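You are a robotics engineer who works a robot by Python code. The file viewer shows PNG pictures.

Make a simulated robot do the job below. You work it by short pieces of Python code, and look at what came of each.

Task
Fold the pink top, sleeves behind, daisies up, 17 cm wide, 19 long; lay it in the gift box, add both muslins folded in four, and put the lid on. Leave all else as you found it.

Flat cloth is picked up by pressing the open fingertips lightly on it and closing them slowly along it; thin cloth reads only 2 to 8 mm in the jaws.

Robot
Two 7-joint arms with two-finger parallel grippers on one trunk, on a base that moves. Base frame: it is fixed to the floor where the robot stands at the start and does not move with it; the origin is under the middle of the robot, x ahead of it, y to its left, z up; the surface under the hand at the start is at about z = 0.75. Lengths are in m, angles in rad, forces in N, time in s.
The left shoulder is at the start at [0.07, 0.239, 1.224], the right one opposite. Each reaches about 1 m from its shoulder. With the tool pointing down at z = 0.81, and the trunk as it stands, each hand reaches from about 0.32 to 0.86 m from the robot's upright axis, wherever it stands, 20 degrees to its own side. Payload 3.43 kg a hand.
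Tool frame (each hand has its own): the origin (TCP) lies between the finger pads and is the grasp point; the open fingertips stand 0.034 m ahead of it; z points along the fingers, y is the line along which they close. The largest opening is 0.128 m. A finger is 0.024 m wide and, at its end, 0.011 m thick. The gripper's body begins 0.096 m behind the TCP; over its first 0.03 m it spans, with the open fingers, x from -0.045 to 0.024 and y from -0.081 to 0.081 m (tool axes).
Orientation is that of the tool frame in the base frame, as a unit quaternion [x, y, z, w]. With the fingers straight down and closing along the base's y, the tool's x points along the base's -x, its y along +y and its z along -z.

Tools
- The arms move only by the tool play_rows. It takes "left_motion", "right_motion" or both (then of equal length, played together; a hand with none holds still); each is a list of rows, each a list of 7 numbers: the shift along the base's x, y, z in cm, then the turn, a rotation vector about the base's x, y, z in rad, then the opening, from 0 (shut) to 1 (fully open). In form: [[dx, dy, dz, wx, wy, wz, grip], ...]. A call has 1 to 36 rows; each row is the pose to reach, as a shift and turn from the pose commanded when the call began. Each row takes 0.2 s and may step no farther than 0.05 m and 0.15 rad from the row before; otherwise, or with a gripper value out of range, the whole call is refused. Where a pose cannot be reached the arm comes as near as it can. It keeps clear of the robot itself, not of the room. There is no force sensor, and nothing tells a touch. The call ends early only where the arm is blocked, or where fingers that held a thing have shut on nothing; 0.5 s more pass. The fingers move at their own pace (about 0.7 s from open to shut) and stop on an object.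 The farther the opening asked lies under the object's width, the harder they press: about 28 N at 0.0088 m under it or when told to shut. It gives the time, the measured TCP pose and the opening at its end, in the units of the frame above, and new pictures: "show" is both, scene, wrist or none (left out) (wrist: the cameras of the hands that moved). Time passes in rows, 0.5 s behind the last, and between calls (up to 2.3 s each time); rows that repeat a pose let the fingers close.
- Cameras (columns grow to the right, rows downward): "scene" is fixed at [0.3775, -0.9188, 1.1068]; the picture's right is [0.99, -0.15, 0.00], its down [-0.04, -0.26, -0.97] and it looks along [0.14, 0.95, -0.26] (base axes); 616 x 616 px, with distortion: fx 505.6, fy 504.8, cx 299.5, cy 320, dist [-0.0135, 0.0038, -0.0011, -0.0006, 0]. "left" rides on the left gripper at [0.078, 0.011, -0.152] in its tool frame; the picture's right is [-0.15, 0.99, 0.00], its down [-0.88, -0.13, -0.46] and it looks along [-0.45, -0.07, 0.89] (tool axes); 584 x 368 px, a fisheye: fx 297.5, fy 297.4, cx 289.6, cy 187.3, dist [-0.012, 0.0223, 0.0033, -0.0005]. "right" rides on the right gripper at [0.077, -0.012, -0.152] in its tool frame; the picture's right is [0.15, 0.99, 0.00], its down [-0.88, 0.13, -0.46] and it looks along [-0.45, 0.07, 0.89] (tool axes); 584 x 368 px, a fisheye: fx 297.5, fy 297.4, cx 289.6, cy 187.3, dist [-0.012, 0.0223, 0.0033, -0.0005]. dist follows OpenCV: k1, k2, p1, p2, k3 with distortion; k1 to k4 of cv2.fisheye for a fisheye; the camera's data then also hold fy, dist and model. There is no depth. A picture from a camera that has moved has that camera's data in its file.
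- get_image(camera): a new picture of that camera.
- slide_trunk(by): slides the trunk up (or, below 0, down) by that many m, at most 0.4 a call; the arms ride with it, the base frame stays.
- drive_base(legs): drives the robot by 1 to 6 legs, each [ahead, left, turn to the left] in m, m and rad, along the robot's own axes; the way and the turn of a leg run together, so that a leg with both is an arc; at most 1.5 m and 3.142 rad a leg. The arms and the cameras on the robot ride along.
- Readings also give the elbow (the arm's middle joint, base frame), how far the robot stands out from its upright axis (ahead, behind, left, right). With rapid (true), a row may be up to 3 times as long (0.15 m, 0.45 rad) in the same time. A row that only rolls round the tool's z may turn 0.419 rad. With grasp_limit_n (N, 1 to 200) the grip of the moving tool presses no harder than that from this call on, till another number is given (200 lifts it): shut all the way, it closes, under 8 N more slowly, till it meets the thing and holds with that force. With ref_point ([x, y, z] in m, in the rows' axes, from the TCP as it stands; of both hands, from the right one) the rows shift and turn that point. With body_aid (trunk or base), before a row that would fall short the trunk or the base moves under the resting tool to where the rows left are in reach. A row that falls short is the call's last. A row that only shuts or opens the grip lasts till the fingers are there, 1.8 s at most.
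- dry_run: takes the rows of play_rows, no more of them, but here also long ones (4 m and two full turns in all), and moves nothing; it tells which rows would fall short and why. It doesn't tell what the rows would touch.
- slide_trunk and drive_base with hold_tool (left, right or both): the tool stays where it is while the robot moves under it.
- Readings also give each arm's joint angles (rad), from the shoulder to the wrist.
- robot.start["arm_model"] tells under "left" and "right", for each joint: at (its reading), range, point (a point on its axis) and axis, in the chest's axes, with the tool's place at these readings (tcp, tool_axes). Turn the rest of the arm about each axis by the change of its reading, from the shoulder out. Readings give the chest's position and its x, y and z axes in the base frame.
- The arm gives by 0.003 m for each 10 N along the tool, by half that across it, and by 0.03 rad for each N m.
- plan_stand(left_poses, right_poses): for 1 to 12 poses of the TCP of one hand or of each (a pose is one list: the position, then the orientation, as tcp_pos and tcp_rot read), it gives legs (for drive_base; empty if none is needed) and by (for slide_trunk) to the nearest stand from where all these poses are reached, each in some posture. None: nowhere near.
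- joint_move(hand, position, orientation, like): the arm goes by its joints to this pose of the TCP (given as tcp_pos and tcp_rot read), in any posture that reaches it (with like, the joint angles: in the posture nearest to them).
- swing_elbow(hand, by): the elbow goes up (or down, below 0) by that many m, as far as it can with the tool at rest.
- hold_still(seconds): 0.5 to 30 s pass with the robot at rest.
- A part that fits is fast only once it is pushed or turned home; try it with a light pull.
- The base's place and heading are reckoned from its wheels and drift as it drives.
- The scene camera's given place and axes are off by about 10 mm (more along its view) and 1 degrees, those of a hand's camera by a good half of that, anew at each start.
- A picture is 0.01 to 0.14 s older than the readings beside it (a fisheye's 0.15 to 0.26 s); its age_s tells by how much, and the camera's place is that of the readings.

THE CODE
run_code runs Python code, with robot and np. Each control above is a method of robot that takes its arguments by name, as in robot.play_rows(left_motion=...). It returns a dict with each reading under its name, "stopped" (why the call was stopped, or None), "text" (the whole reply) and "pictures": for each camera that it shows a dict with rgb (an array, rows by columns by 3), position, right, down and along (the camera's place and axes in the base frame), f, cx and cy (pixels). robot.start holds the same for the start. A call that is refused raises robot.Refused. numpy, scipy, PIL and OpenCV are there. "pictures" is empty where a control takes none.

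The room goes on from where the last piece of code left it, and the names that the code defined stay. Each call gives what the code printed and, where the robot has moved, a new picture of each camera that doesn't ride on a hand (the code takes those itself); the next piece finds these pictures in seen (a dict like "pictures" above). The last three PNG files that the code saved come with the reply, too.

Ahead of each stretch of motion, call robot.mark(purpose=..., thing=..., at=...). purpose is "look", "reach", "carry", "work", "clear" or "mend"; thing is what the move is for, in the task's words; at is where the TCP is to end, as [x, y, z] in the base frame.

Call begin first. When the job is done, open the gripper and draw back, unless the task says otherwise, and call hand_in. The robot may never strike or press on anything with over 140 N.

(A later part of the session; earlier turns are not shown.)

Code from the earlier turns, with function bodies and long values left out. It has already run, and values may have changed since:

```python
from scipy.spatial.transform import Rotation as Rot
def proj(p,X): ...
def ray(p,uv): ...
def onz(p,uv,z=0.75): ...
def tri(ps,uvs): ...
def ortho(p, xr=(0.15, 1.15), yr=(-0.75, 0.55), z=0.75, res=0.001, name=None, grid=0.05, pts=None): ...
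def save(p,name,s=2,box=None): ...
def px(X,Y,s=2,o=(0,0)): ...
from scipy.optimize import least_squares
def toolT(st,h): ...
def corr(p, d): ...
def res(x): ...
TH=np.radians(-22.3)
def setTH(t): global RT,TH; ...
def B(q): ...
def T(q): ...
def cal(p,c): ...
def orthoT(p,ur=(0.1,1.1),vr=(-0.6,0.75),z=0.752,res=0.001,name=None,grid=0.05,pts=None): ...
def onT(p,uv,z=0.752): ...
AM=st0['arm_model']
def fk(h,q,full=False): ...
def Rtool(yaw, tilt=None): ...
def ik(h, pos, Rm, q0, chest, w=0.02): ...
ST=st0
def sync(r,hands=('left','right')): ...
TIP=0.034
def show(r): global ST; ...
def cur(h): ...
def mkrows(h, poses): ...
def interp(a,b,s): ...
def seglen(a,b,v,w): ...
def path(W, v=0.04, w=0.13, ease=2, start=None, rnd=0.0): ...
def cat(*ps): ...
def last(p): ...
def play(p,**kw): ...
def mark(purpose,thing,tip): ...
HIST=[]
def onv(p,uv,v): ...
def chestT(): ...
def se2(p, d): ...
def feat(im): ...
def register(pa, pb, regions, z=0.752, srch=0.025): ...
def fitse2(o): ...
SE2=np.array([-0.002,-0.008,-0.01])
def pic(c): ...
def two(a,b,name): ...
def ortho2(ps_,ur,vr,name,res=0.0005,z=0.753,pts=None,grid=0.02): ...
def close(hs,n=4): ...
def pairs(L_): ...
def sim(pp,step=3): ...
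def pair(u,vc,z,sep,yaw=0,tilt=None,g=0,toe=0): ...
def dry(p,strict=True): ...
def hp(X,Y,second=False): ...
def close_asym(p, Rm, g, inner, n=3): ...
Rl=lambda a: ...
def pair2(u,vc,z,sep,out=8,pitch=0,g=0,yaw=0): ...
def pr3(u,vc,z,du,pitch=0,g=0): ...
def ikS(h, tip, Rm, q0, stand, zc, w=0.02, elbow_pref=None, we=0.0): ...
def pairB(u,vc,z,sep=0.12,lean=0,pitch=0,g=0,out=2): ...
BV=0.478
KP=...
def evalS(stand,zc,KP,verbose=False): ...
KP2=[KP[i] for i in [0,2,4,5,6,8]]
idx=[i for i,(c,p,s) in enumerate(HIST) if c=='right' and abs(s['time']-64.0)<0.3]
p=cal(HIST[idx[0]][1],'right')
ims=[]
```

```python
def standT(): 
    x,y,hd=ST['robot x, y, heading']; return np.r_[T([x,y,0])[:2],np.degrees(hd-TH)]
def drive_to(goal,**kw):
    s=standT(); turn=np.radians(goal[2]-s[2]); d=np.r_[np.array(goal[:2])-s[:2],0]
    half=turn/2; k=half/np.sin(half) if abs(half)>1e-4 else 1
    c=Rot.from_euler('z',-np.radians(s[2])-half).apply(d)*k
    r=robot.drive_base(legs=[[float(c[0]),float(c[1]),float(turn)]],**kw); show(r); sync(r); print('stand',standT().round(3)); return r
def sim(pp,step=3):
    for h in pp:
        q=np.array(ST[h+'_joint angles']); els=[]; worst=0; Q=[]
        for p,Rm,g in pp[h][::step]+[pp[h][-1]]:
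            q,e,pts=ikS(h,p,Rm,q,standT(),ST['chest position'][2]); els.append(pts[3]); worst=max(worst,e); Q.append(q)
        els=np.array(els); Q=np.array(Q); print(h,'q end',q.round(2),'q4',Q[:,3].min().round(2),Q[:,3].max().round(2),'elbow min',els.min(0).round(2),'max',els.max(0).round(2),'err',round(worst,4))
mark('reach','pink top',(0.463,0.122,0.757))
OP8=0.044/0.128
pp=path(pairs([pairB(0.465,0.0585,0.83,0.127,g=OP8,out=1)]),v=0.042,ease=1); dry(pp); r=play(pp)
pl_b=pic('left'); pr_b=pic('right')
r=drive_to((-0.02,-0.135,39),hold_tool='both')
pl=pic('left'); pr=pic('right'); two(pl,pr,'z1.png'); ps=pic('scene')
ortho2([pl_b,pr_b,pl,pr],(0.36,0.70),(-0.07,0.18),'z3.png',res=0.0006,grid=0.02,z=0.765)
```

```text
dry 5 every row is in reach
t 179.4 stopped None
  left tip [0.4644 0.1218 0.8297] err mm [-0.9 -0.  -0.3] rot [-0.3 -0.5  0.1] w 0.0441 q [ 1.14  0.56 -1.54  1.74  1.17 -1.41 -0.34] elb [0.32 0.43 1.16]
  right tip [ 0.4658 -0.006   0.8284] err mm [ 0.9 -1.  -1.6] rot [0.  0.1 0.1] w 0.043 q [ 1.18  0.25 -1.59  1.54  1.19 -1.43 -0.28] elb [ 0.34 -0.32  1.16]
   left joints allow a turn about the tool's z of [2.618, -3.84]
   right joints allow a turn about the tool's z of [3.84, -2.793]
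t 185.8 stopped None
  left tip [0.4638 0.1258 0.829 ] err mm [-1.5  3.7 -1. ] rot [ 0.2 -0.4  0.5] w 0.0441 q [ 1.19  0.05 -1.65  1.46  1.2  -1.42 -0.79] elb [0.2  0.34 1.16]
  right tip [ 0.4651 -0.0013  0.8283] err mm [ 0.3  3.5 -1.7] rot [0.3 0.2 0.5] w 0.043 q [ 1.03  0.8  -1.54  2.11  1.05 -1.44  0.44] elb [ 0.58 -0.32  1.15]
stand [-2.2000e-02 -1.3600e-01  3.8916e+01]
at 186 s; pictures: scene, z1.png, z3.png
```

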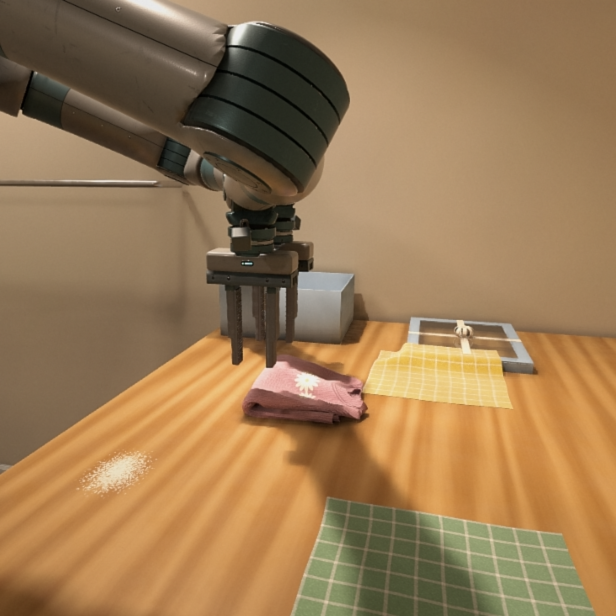

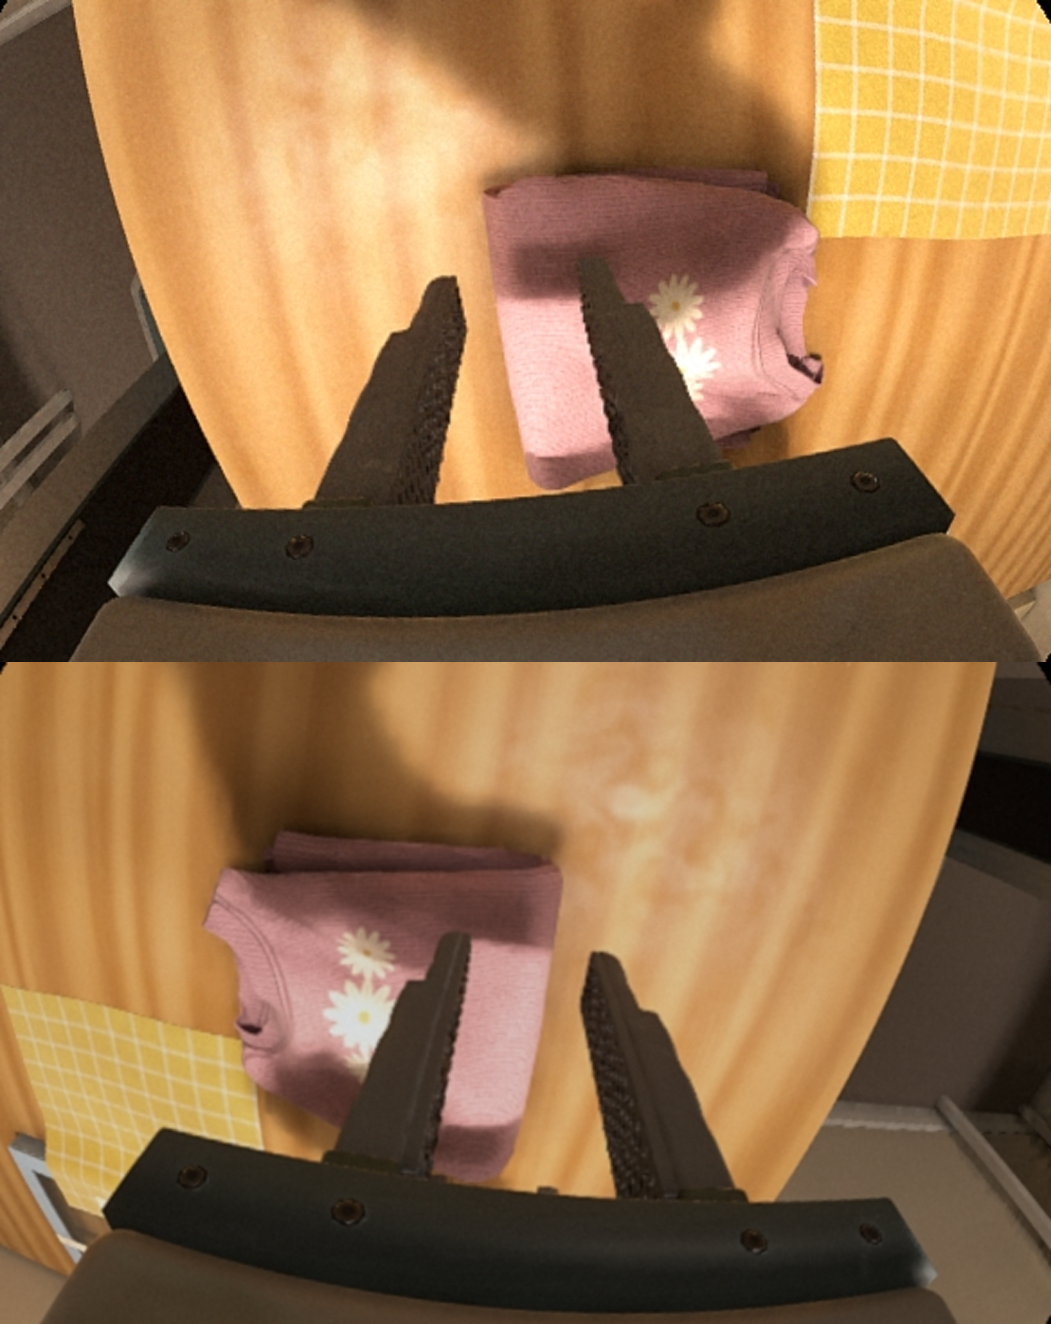

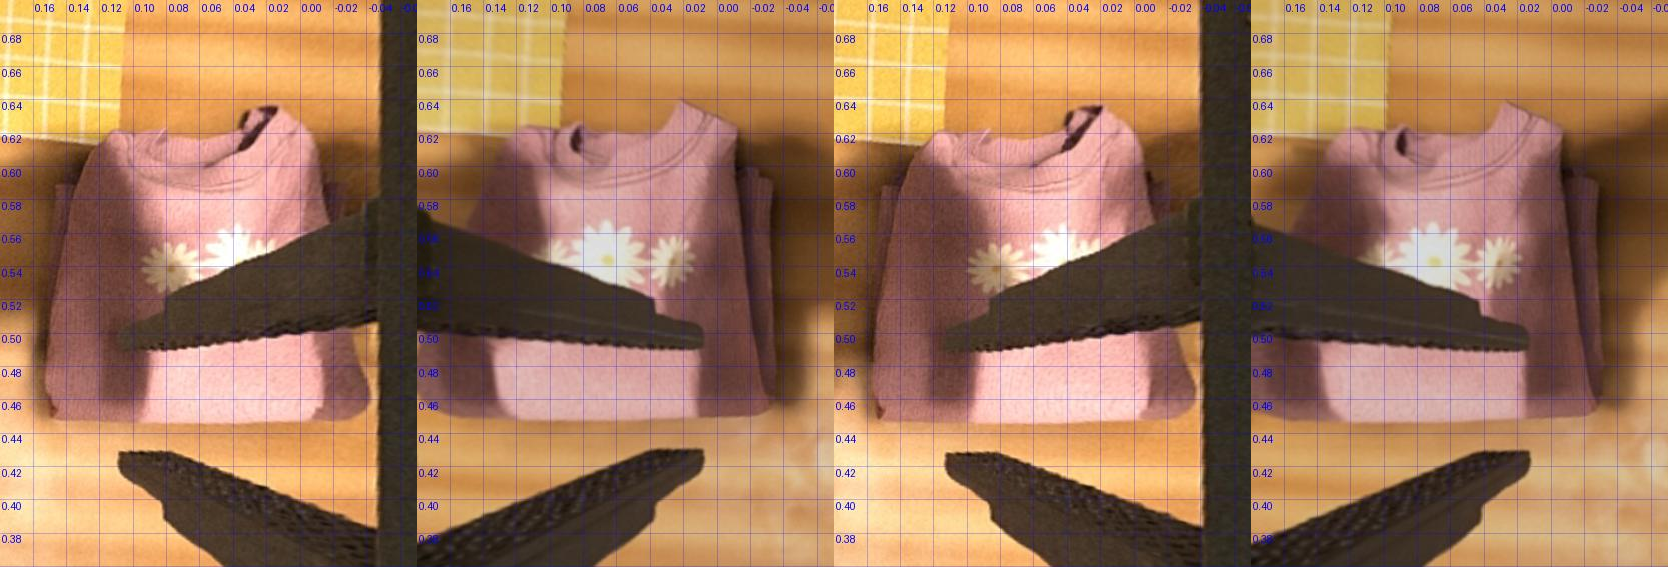

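```python
o=np.vstack([register(pl_b,pl,[(0.66,0.14,0.03),(0.72,0.25,0.03),(0.65,0.30,0.03)]),register(pr_b,pr,[(0.66,0.14,0.03)]),register(pr_b,pr,[(0.6,0.0,0.03)],z=0.765)]); print(o.round(4)); d,e=fitse2(o); print(d,e.round(4))
SE2=SE2+d
VC=0.0635
a,b=pairB(0.463,VC,0.7555,0.127,g=OP8,out=1)
a=(a[0]+[-0.001,0,0.001],a[1],a[2]); b=(b[0]+[0.001,0,0],b[1],b[2])
p1=path({'left':[(a[0]+[0,0,0.04],a[1],OP8),a],'right':[(b[0]+[0,0,0.04],b[1],OP8),b]},v=0.022,ease=1)
dry(p1); r=play(p1)
pl=pic('left'); pr=pic('right'); two(pl,pr,'z1.png'); ps=pic('scene'); save(ps,'z2.png',6,box=(180,310,400,470))
```

```text
code12:18: RuntimeWarning: invalid value encountered in scalar divide
  def sub(a,b,c_): return 0.5*(a-c_)/(a-2*b+c_)
[[ 6.600e-01  1.400e-01  2.310e-02  5.000e-03  8.972e-01]
 [ 7.200e-01  2.500e-01 -2.200e-03  7.100e-03  9.966e-01]
 [ 6.500e-01  3.000e-01        nan        nan  1.000e+00]
 [ 6.600e-01  1.400e-01 -2.200e-03  5.200e-03  7.703e-01]
 [ 6.000e-01  0.000e+00 -3.000e-04  5.300e-03  8.676e-01]]
[nan nan nan] [nan nan nan nan nan nan nan nan nan nan]
dry 5 every row is in reach
t 187.5 stopped None
  left tip [0.4627 0.1263 0.7614] err mm [ 0.4 -0.6  4.9] rot [-0.1 -0.5  0.1] w 0.0437 q [ 1.1   0.03 -1.69  1.34  1.14 -1.33 -0.87] elb [0.19 0.32 1.12]
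  right tip [4.638e-01 5.000e-04 7.579e-01] err mm [-0.3  0.5  2.4] rot [-0.  -0.2  0.1] w 0.043 q [ 0.93  0.75 -1.58  1.97  0.95 -1.34  0.4 ] elb [ 0.56 -0.31  1.12]
   left joints allow a turn about the tool's z of [2.094, -4.363]
   right joints allow a turn about the tool's z of [3.491, -3.84]
at 189 s; pictures: scene, z1.png, z2.png
```

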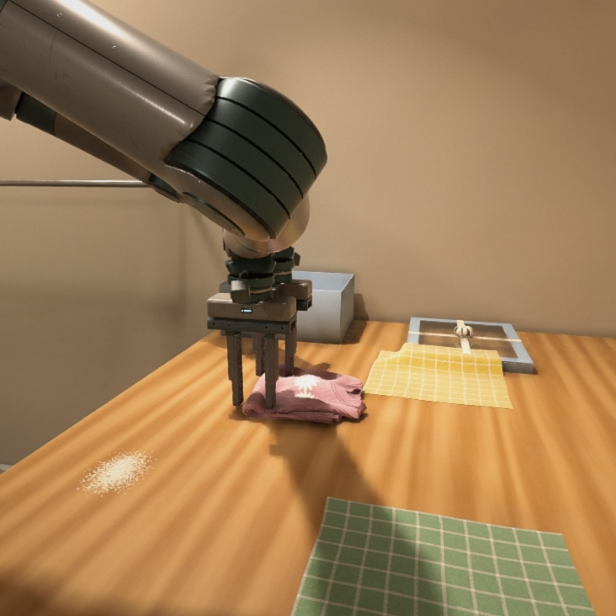

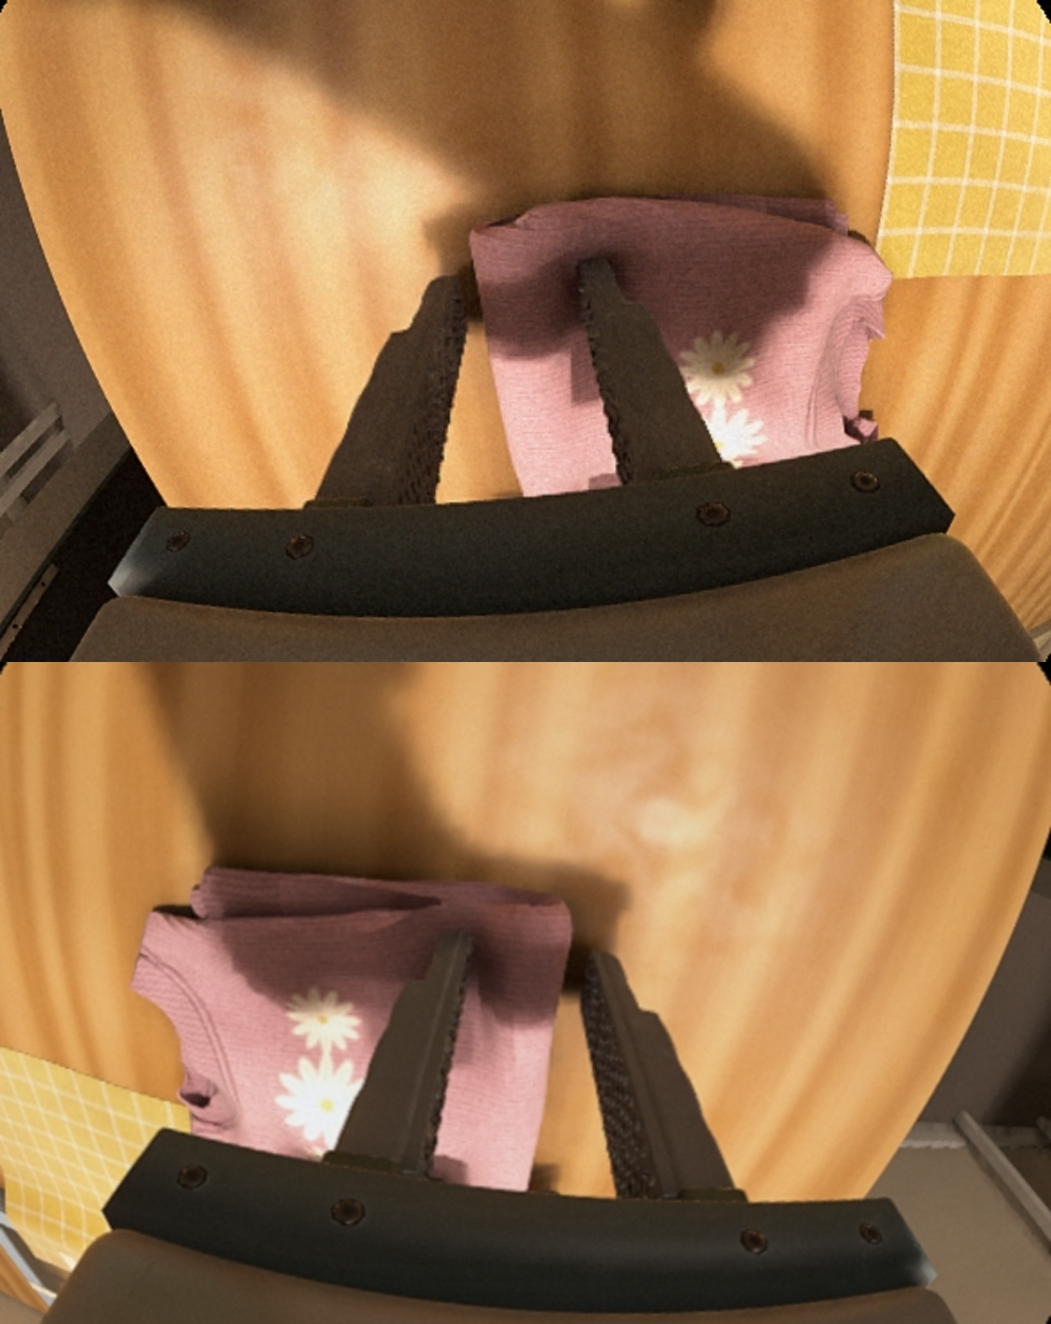

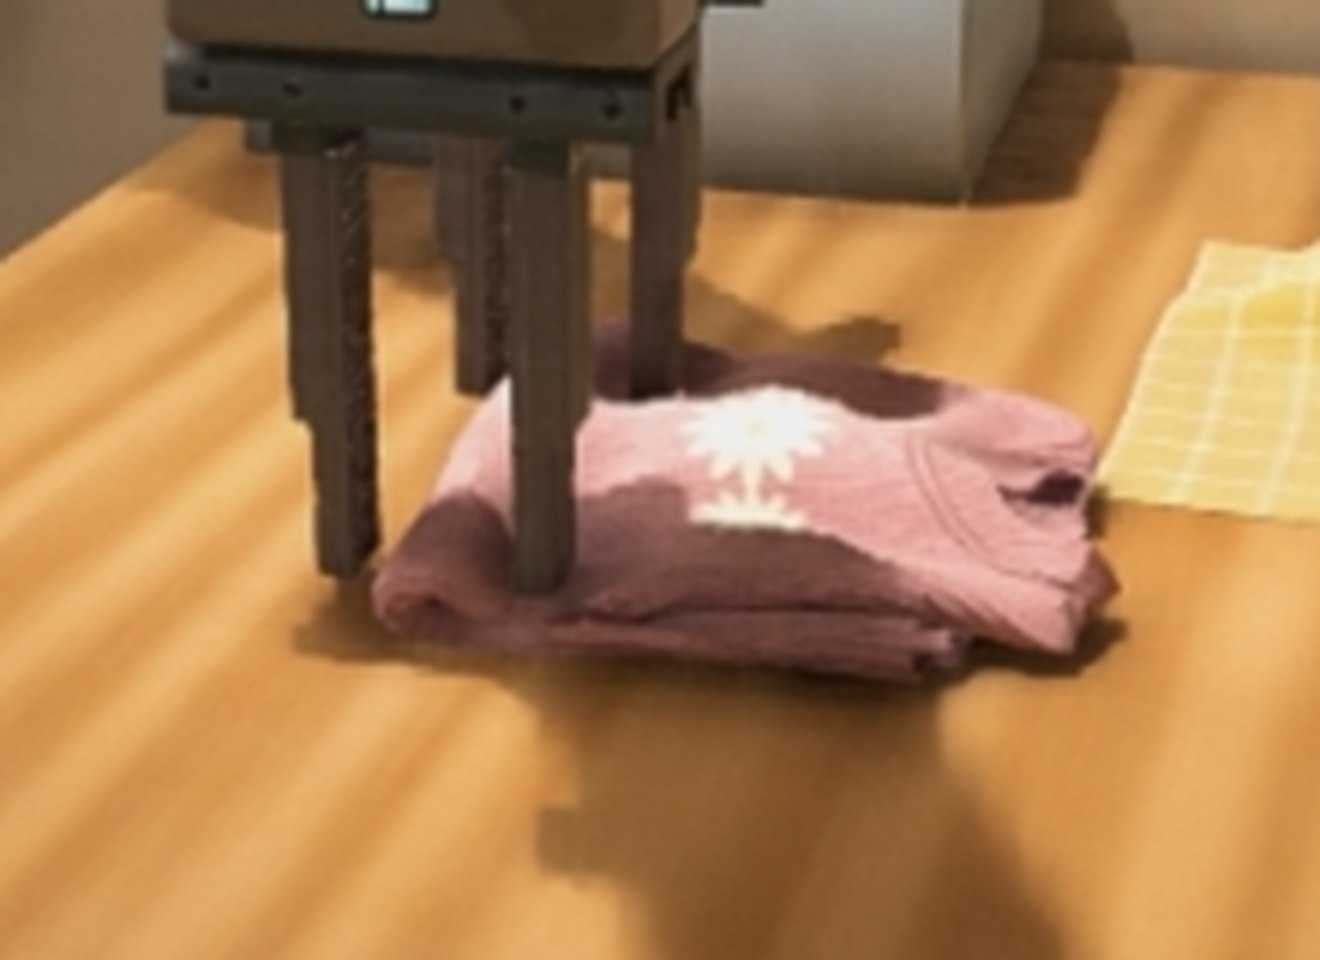

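```python
SE2=np.array([-0.003,-0.0025,-0.005])
mark('carry','pink top',(0.335,0.55,0.77))
def closeP(h,pitch,dz,du):
    p,Rm,g=cur(h); Rp=Rot.from_euler('y',pitch,degrees=True).as_matrix()@Rm
    out=[(p+[0,0,dz-0.002],Rp,g)]
    ws=[0.036,0.028,0.02,0,0,0,0]
    for i,w in enumerate(ws): out.append((p+[du*min(1,(i+1)/4),0,dz-0.002*max(0,1-(i+1)/4)],Rp,w/0.128))
    return out
p2={'left':closeP('left',-7,0.002,0.008),'right':closeP('right',-5,0.0005,0.008)}
p3=path(pairs([pairB(0.485,VC,0.81,0.125,pitch=-5,out=1)]),v=0.022,ease=1,start=last(p2))
pp=cat(p2,p3); dry(pp); r=play(pp)
pl=pic('left'); pr=pic('right'); two(pl,pr,'z1.png'); ps=pic('scene'); save(ps,'z2.png',6,box=(180,290,400,450))
```

```text
dry 12 every row is in reach
t 193.0 stopped None
  left tip [0.484  0.1276 0.8097] err mm [-1.1  1.8 -0.3] rot [-0.3 -0.2 -0.2] w 0.0105 q [ 1.16  0.05 -1.66  1.44  1.13 -1.33 -0.81] elb [0.19 0.34 1.15]
  right tip [0.4845 0.0019 0.8103] err mm [-0.5  0.8  0.3] rot [ 0.1  0.  -0.1] w 0.0078 q [ 1.01  0.78 -1.57  2.08  0.94 -1.45  0.47] elb [ 0.58 -0.31  1.15]
   left joints allow a turn about the tool's z of [2.269, -4.363]
   right joints allow a turn about the tool's z of [3.142, -3.84]
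at 193 s; pictures: scene, z1.png, z2.png
```

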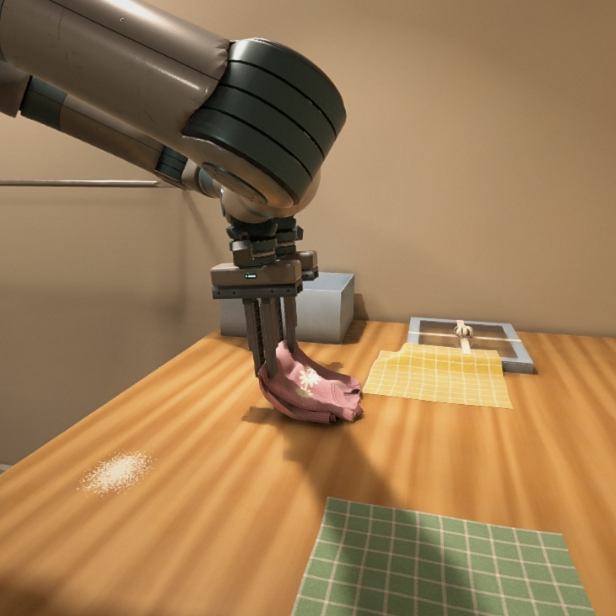

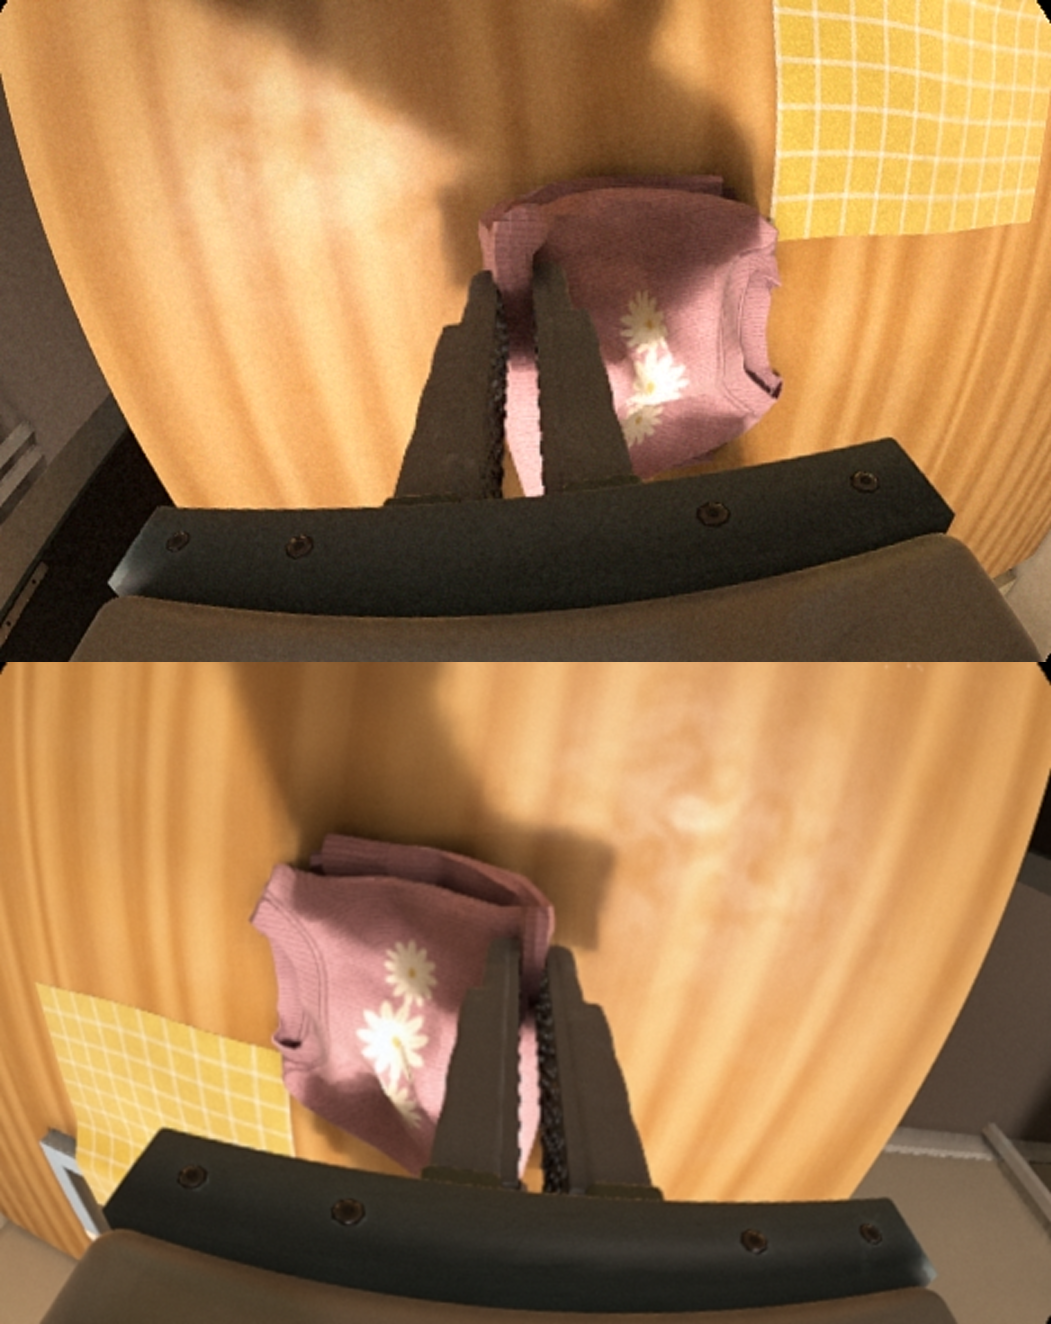

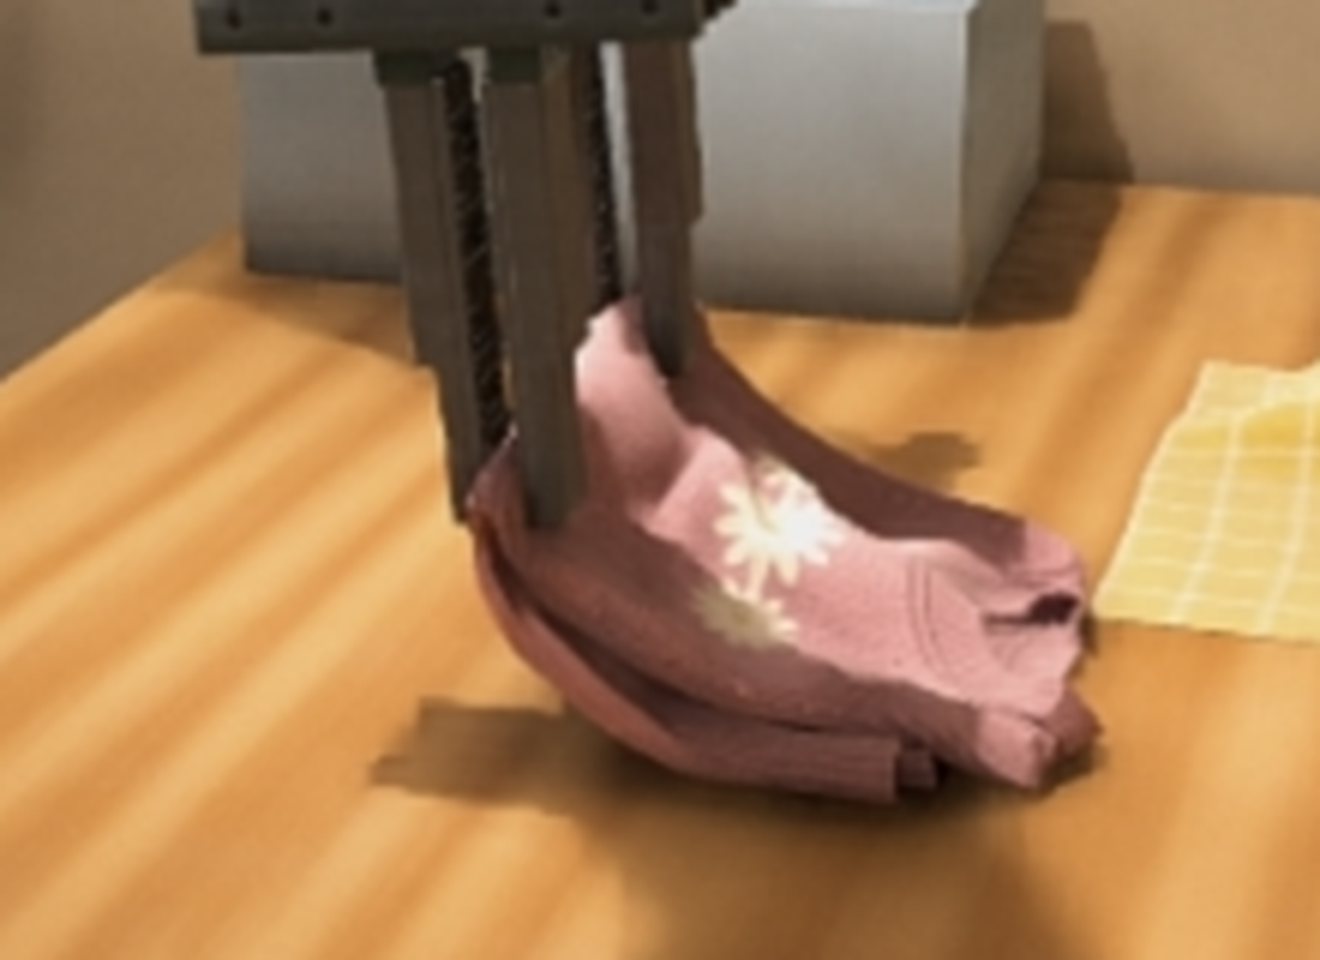

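```python
BV=0.486; SEP=0.124
W=pairs([pairB(0.53,VC,0.885,SEP,pitch=-8,out=1),pairB(0.545,0.08,0.97,SEP,pitch=-10,out=1),pairB(0.52,0.17,1.05,SEP,3,-10,out=1),pairB(0.495,0.28,1.07,SEP,6,-10,out=1),pairB(0.48,BV,1.07,SEP,8,-10,out=1)])
pp=path(W,v=0.028,rnd=1.2,ease=2); dry(pp); sim(pp,4)
```

```text
dry 24 every row is in reach
left q end [ 1.53  0.43 -1.45  1.05  1.38 -1.47 -1.62] q4 1.05 1.5 elbow min [0.1  0.33 1.15] max [0.22 0.46 1.31] err 0.0
right q end [ 1.51 -0.11 -1.4   0.97  1.23 -1.55  0.15] q4 0.97 2.1 elbow min [ 0.46 -0.32  1.15] max [0.6  0.05 1.3 ] err 0.0
at 193 s; pictures: scene
```

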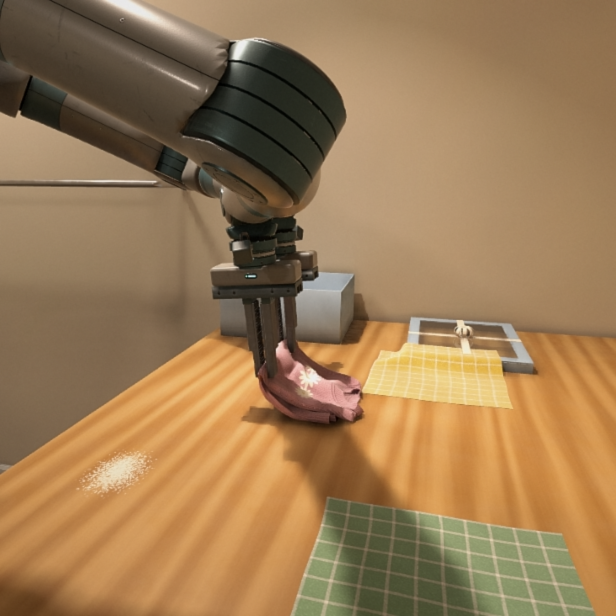

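```python
r=play(pp)
pl=pic('left'); pr=pic('right'); two(pl,pr,'z1.png'); ps=pic('scene'); save(ps,'z2.png',5,box=(190,140,410,360))
ortho2([pl,pr],(0.2,0.6),(0.32,0.66),'z3.png',res=0.0006,grid=0.02,z=0.8735)
```

```text
t 199.2 stopped None
  left tip [0.4791 0.5489 1.0702] err mm [-1.   1.   0.2] rot [-0.2 -0.2 -0.1] w 0.0105 q [ 1.53  0.45 -1.43  1.11  1.37 -1.48 -1.59] elb [0.09 0.47 1.31]
  right tip [0.4788 0.4252 1.0709] err mm [-1.3  1.1  0.8] rot [ 0.1 -0.2  0.1] w 0.0078 q [ 1.51 -0.08 -1.38  1.04  1.21 -1.58  0.2 ] elb [0.47 0.04 1.3 ]
   left joints allow a turn about the tool's z of [1.396, -4.712]
   right joints allow a turn about the tool's z of [2.793, -2.618]
at 201 s; pictures: scene, z1.png, z2.png, z3.png
```

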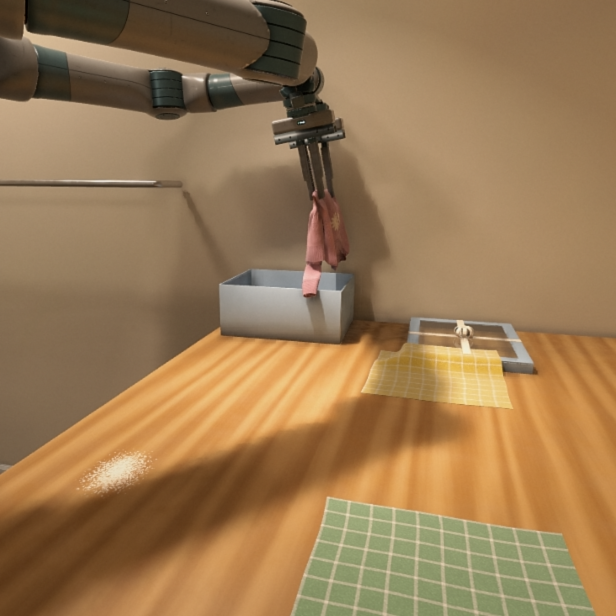

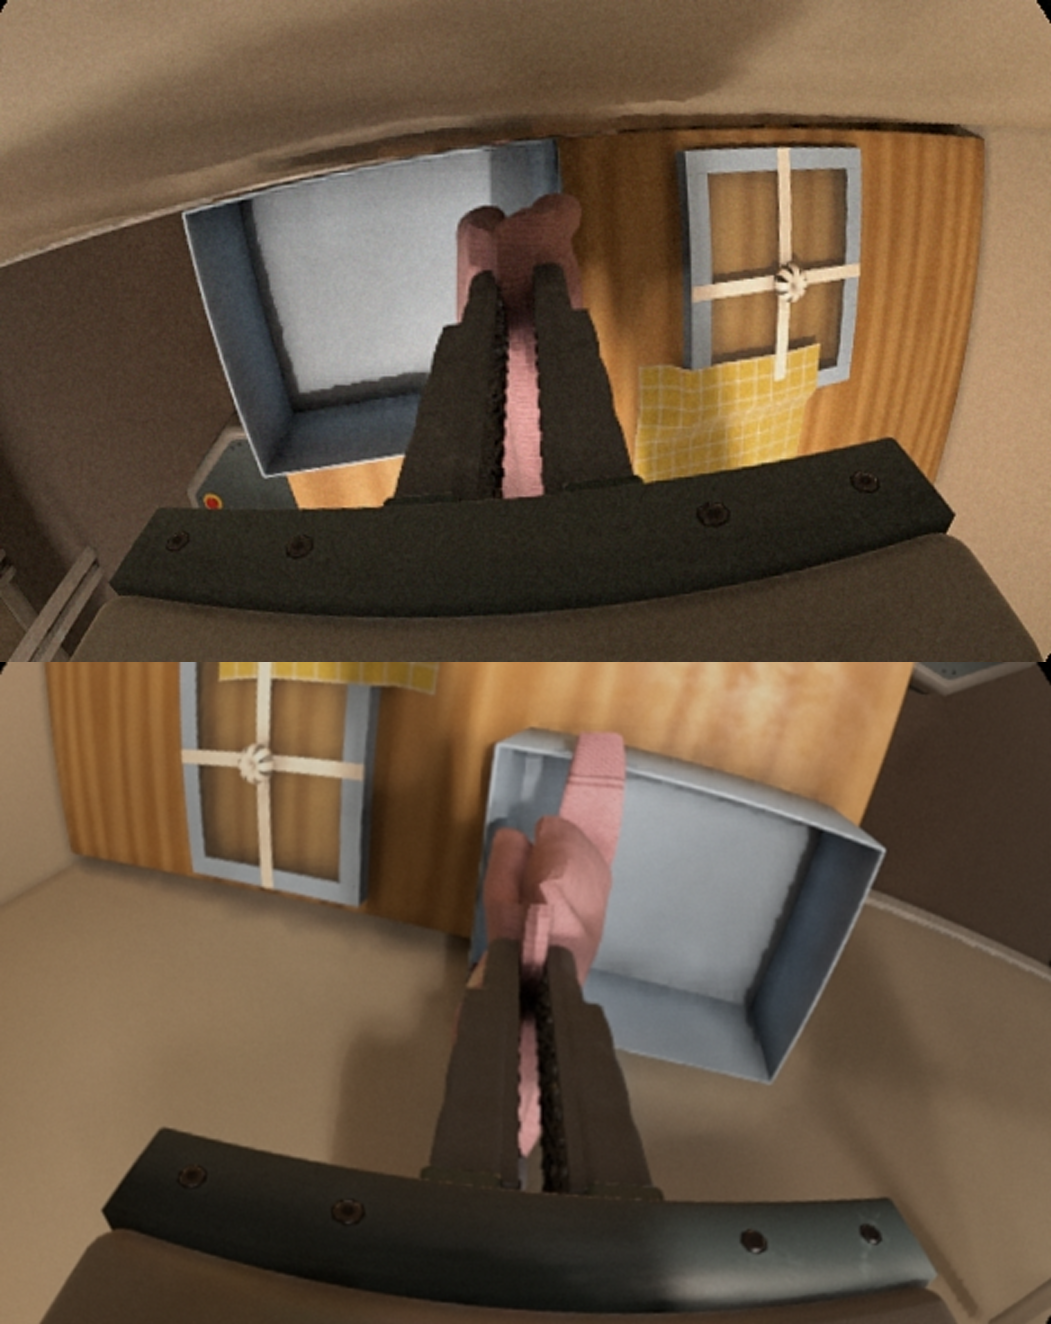

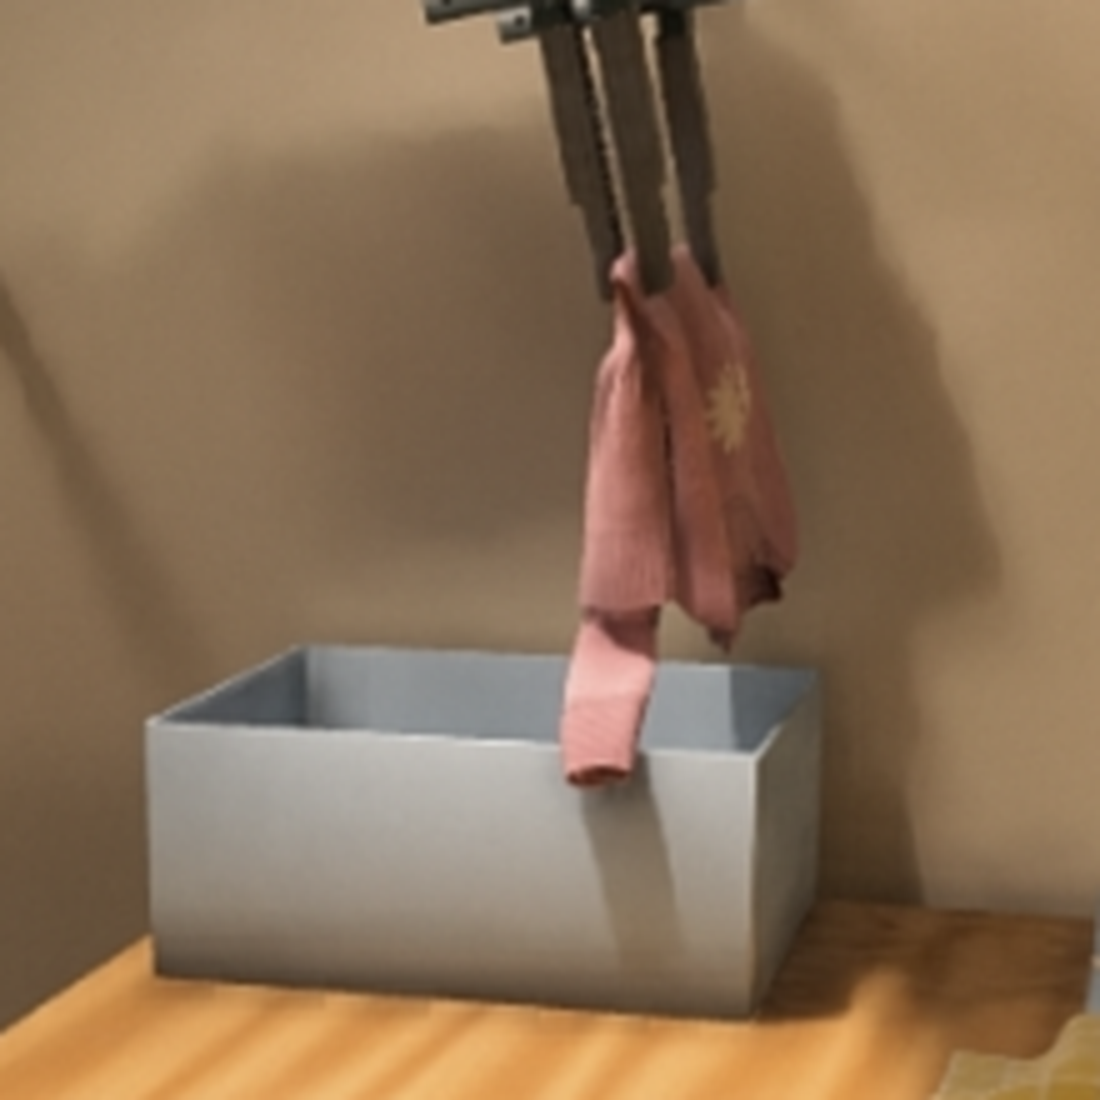

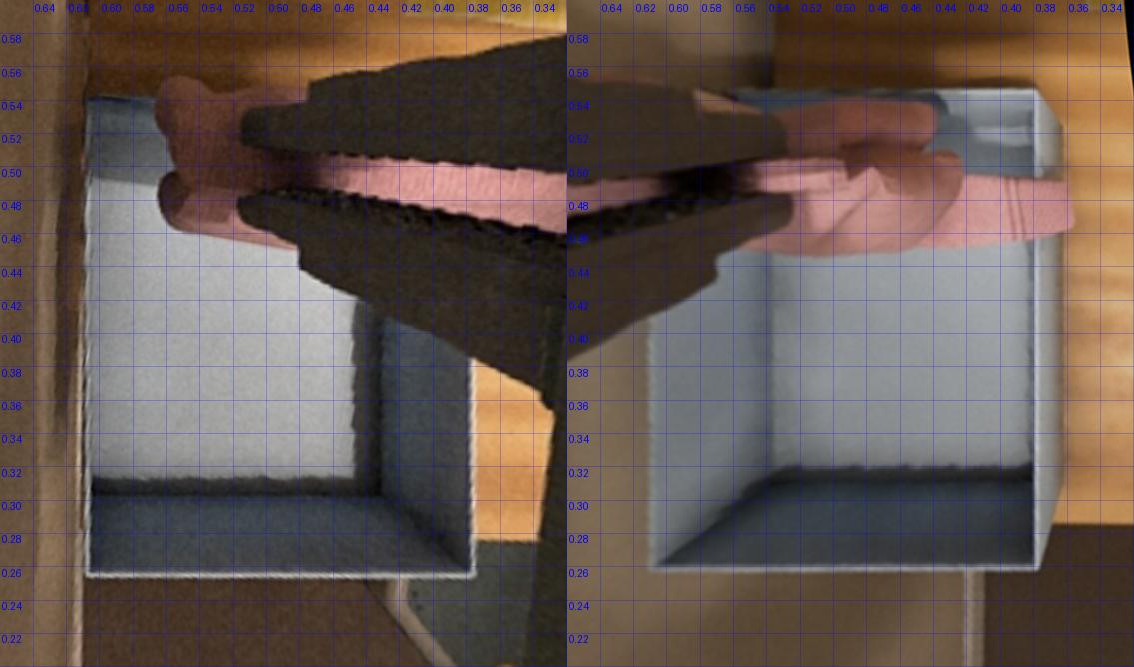

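```python
mark('mend','pink top',(0.42,0.556,1.12))
BV=0.494
W=pairs([pairB(0.465,BV,1.125,SEP,9,-10,out=1),pairB(0.42,BV,1.125,SEP,9,-10,out=1)])
pp=path(W,v=0.025,rnd=0.6,ease=1); dry(pp); sim(pp,2); r=play(pp)
pl=pic('left'); pr=pic('right'); two(pl,pr,'z1.png'); ps=pic('scene'); save(ps,'z2.png',5,box=(190,140,410,360)); save(pr,'z3.png',6,box=(220,30,420,200))
```

```text
dry 6 every row is in reach
left q end [ 1.59  0.58 -1.41  1.28  1.4  -1.57 -1.55] q4 1.06 1.28 elbow min [0.04 0.46 1.31] max [0.1  0.49 1.33] err 0.0
right q end [ 1.57 -0.16 -1.35  1.06  1.24 -1.64  0.27] q4 0.97 1.06 elbow min [0.44 0.05 1.3 ] max [0.46 0.06 1.33] err 0.0
t 202.5 stopped None
  left tip [0.4195 0.5569 1.1254] err mm [-0.3  0.9  0.4] rot [ 0.2  0.3 -0.1] w 0.0105 q [ 1.61  0.59 -1.43  1.32  1.4  -1.57 -1.53] elb [0.04 0.5  1.34]
  right tip [0.4189 0.4333 1.1259] err mm [-1.   1.2  0.9] rot [ 0.1  0.  -0. ] w 0.0078 q [ 1.58 -0.14 -1.35  1.11  1.25 -1.66  0.31] elb [0.45 0.06 1.33]
   left joints allow a turn about the tool's z of [1.396, -4.538]
   right joints allow a turn about the tool's z of [2.793, -2.443]
at 204 s; pictures: scene, z1.png, z2.png, z3.png
```

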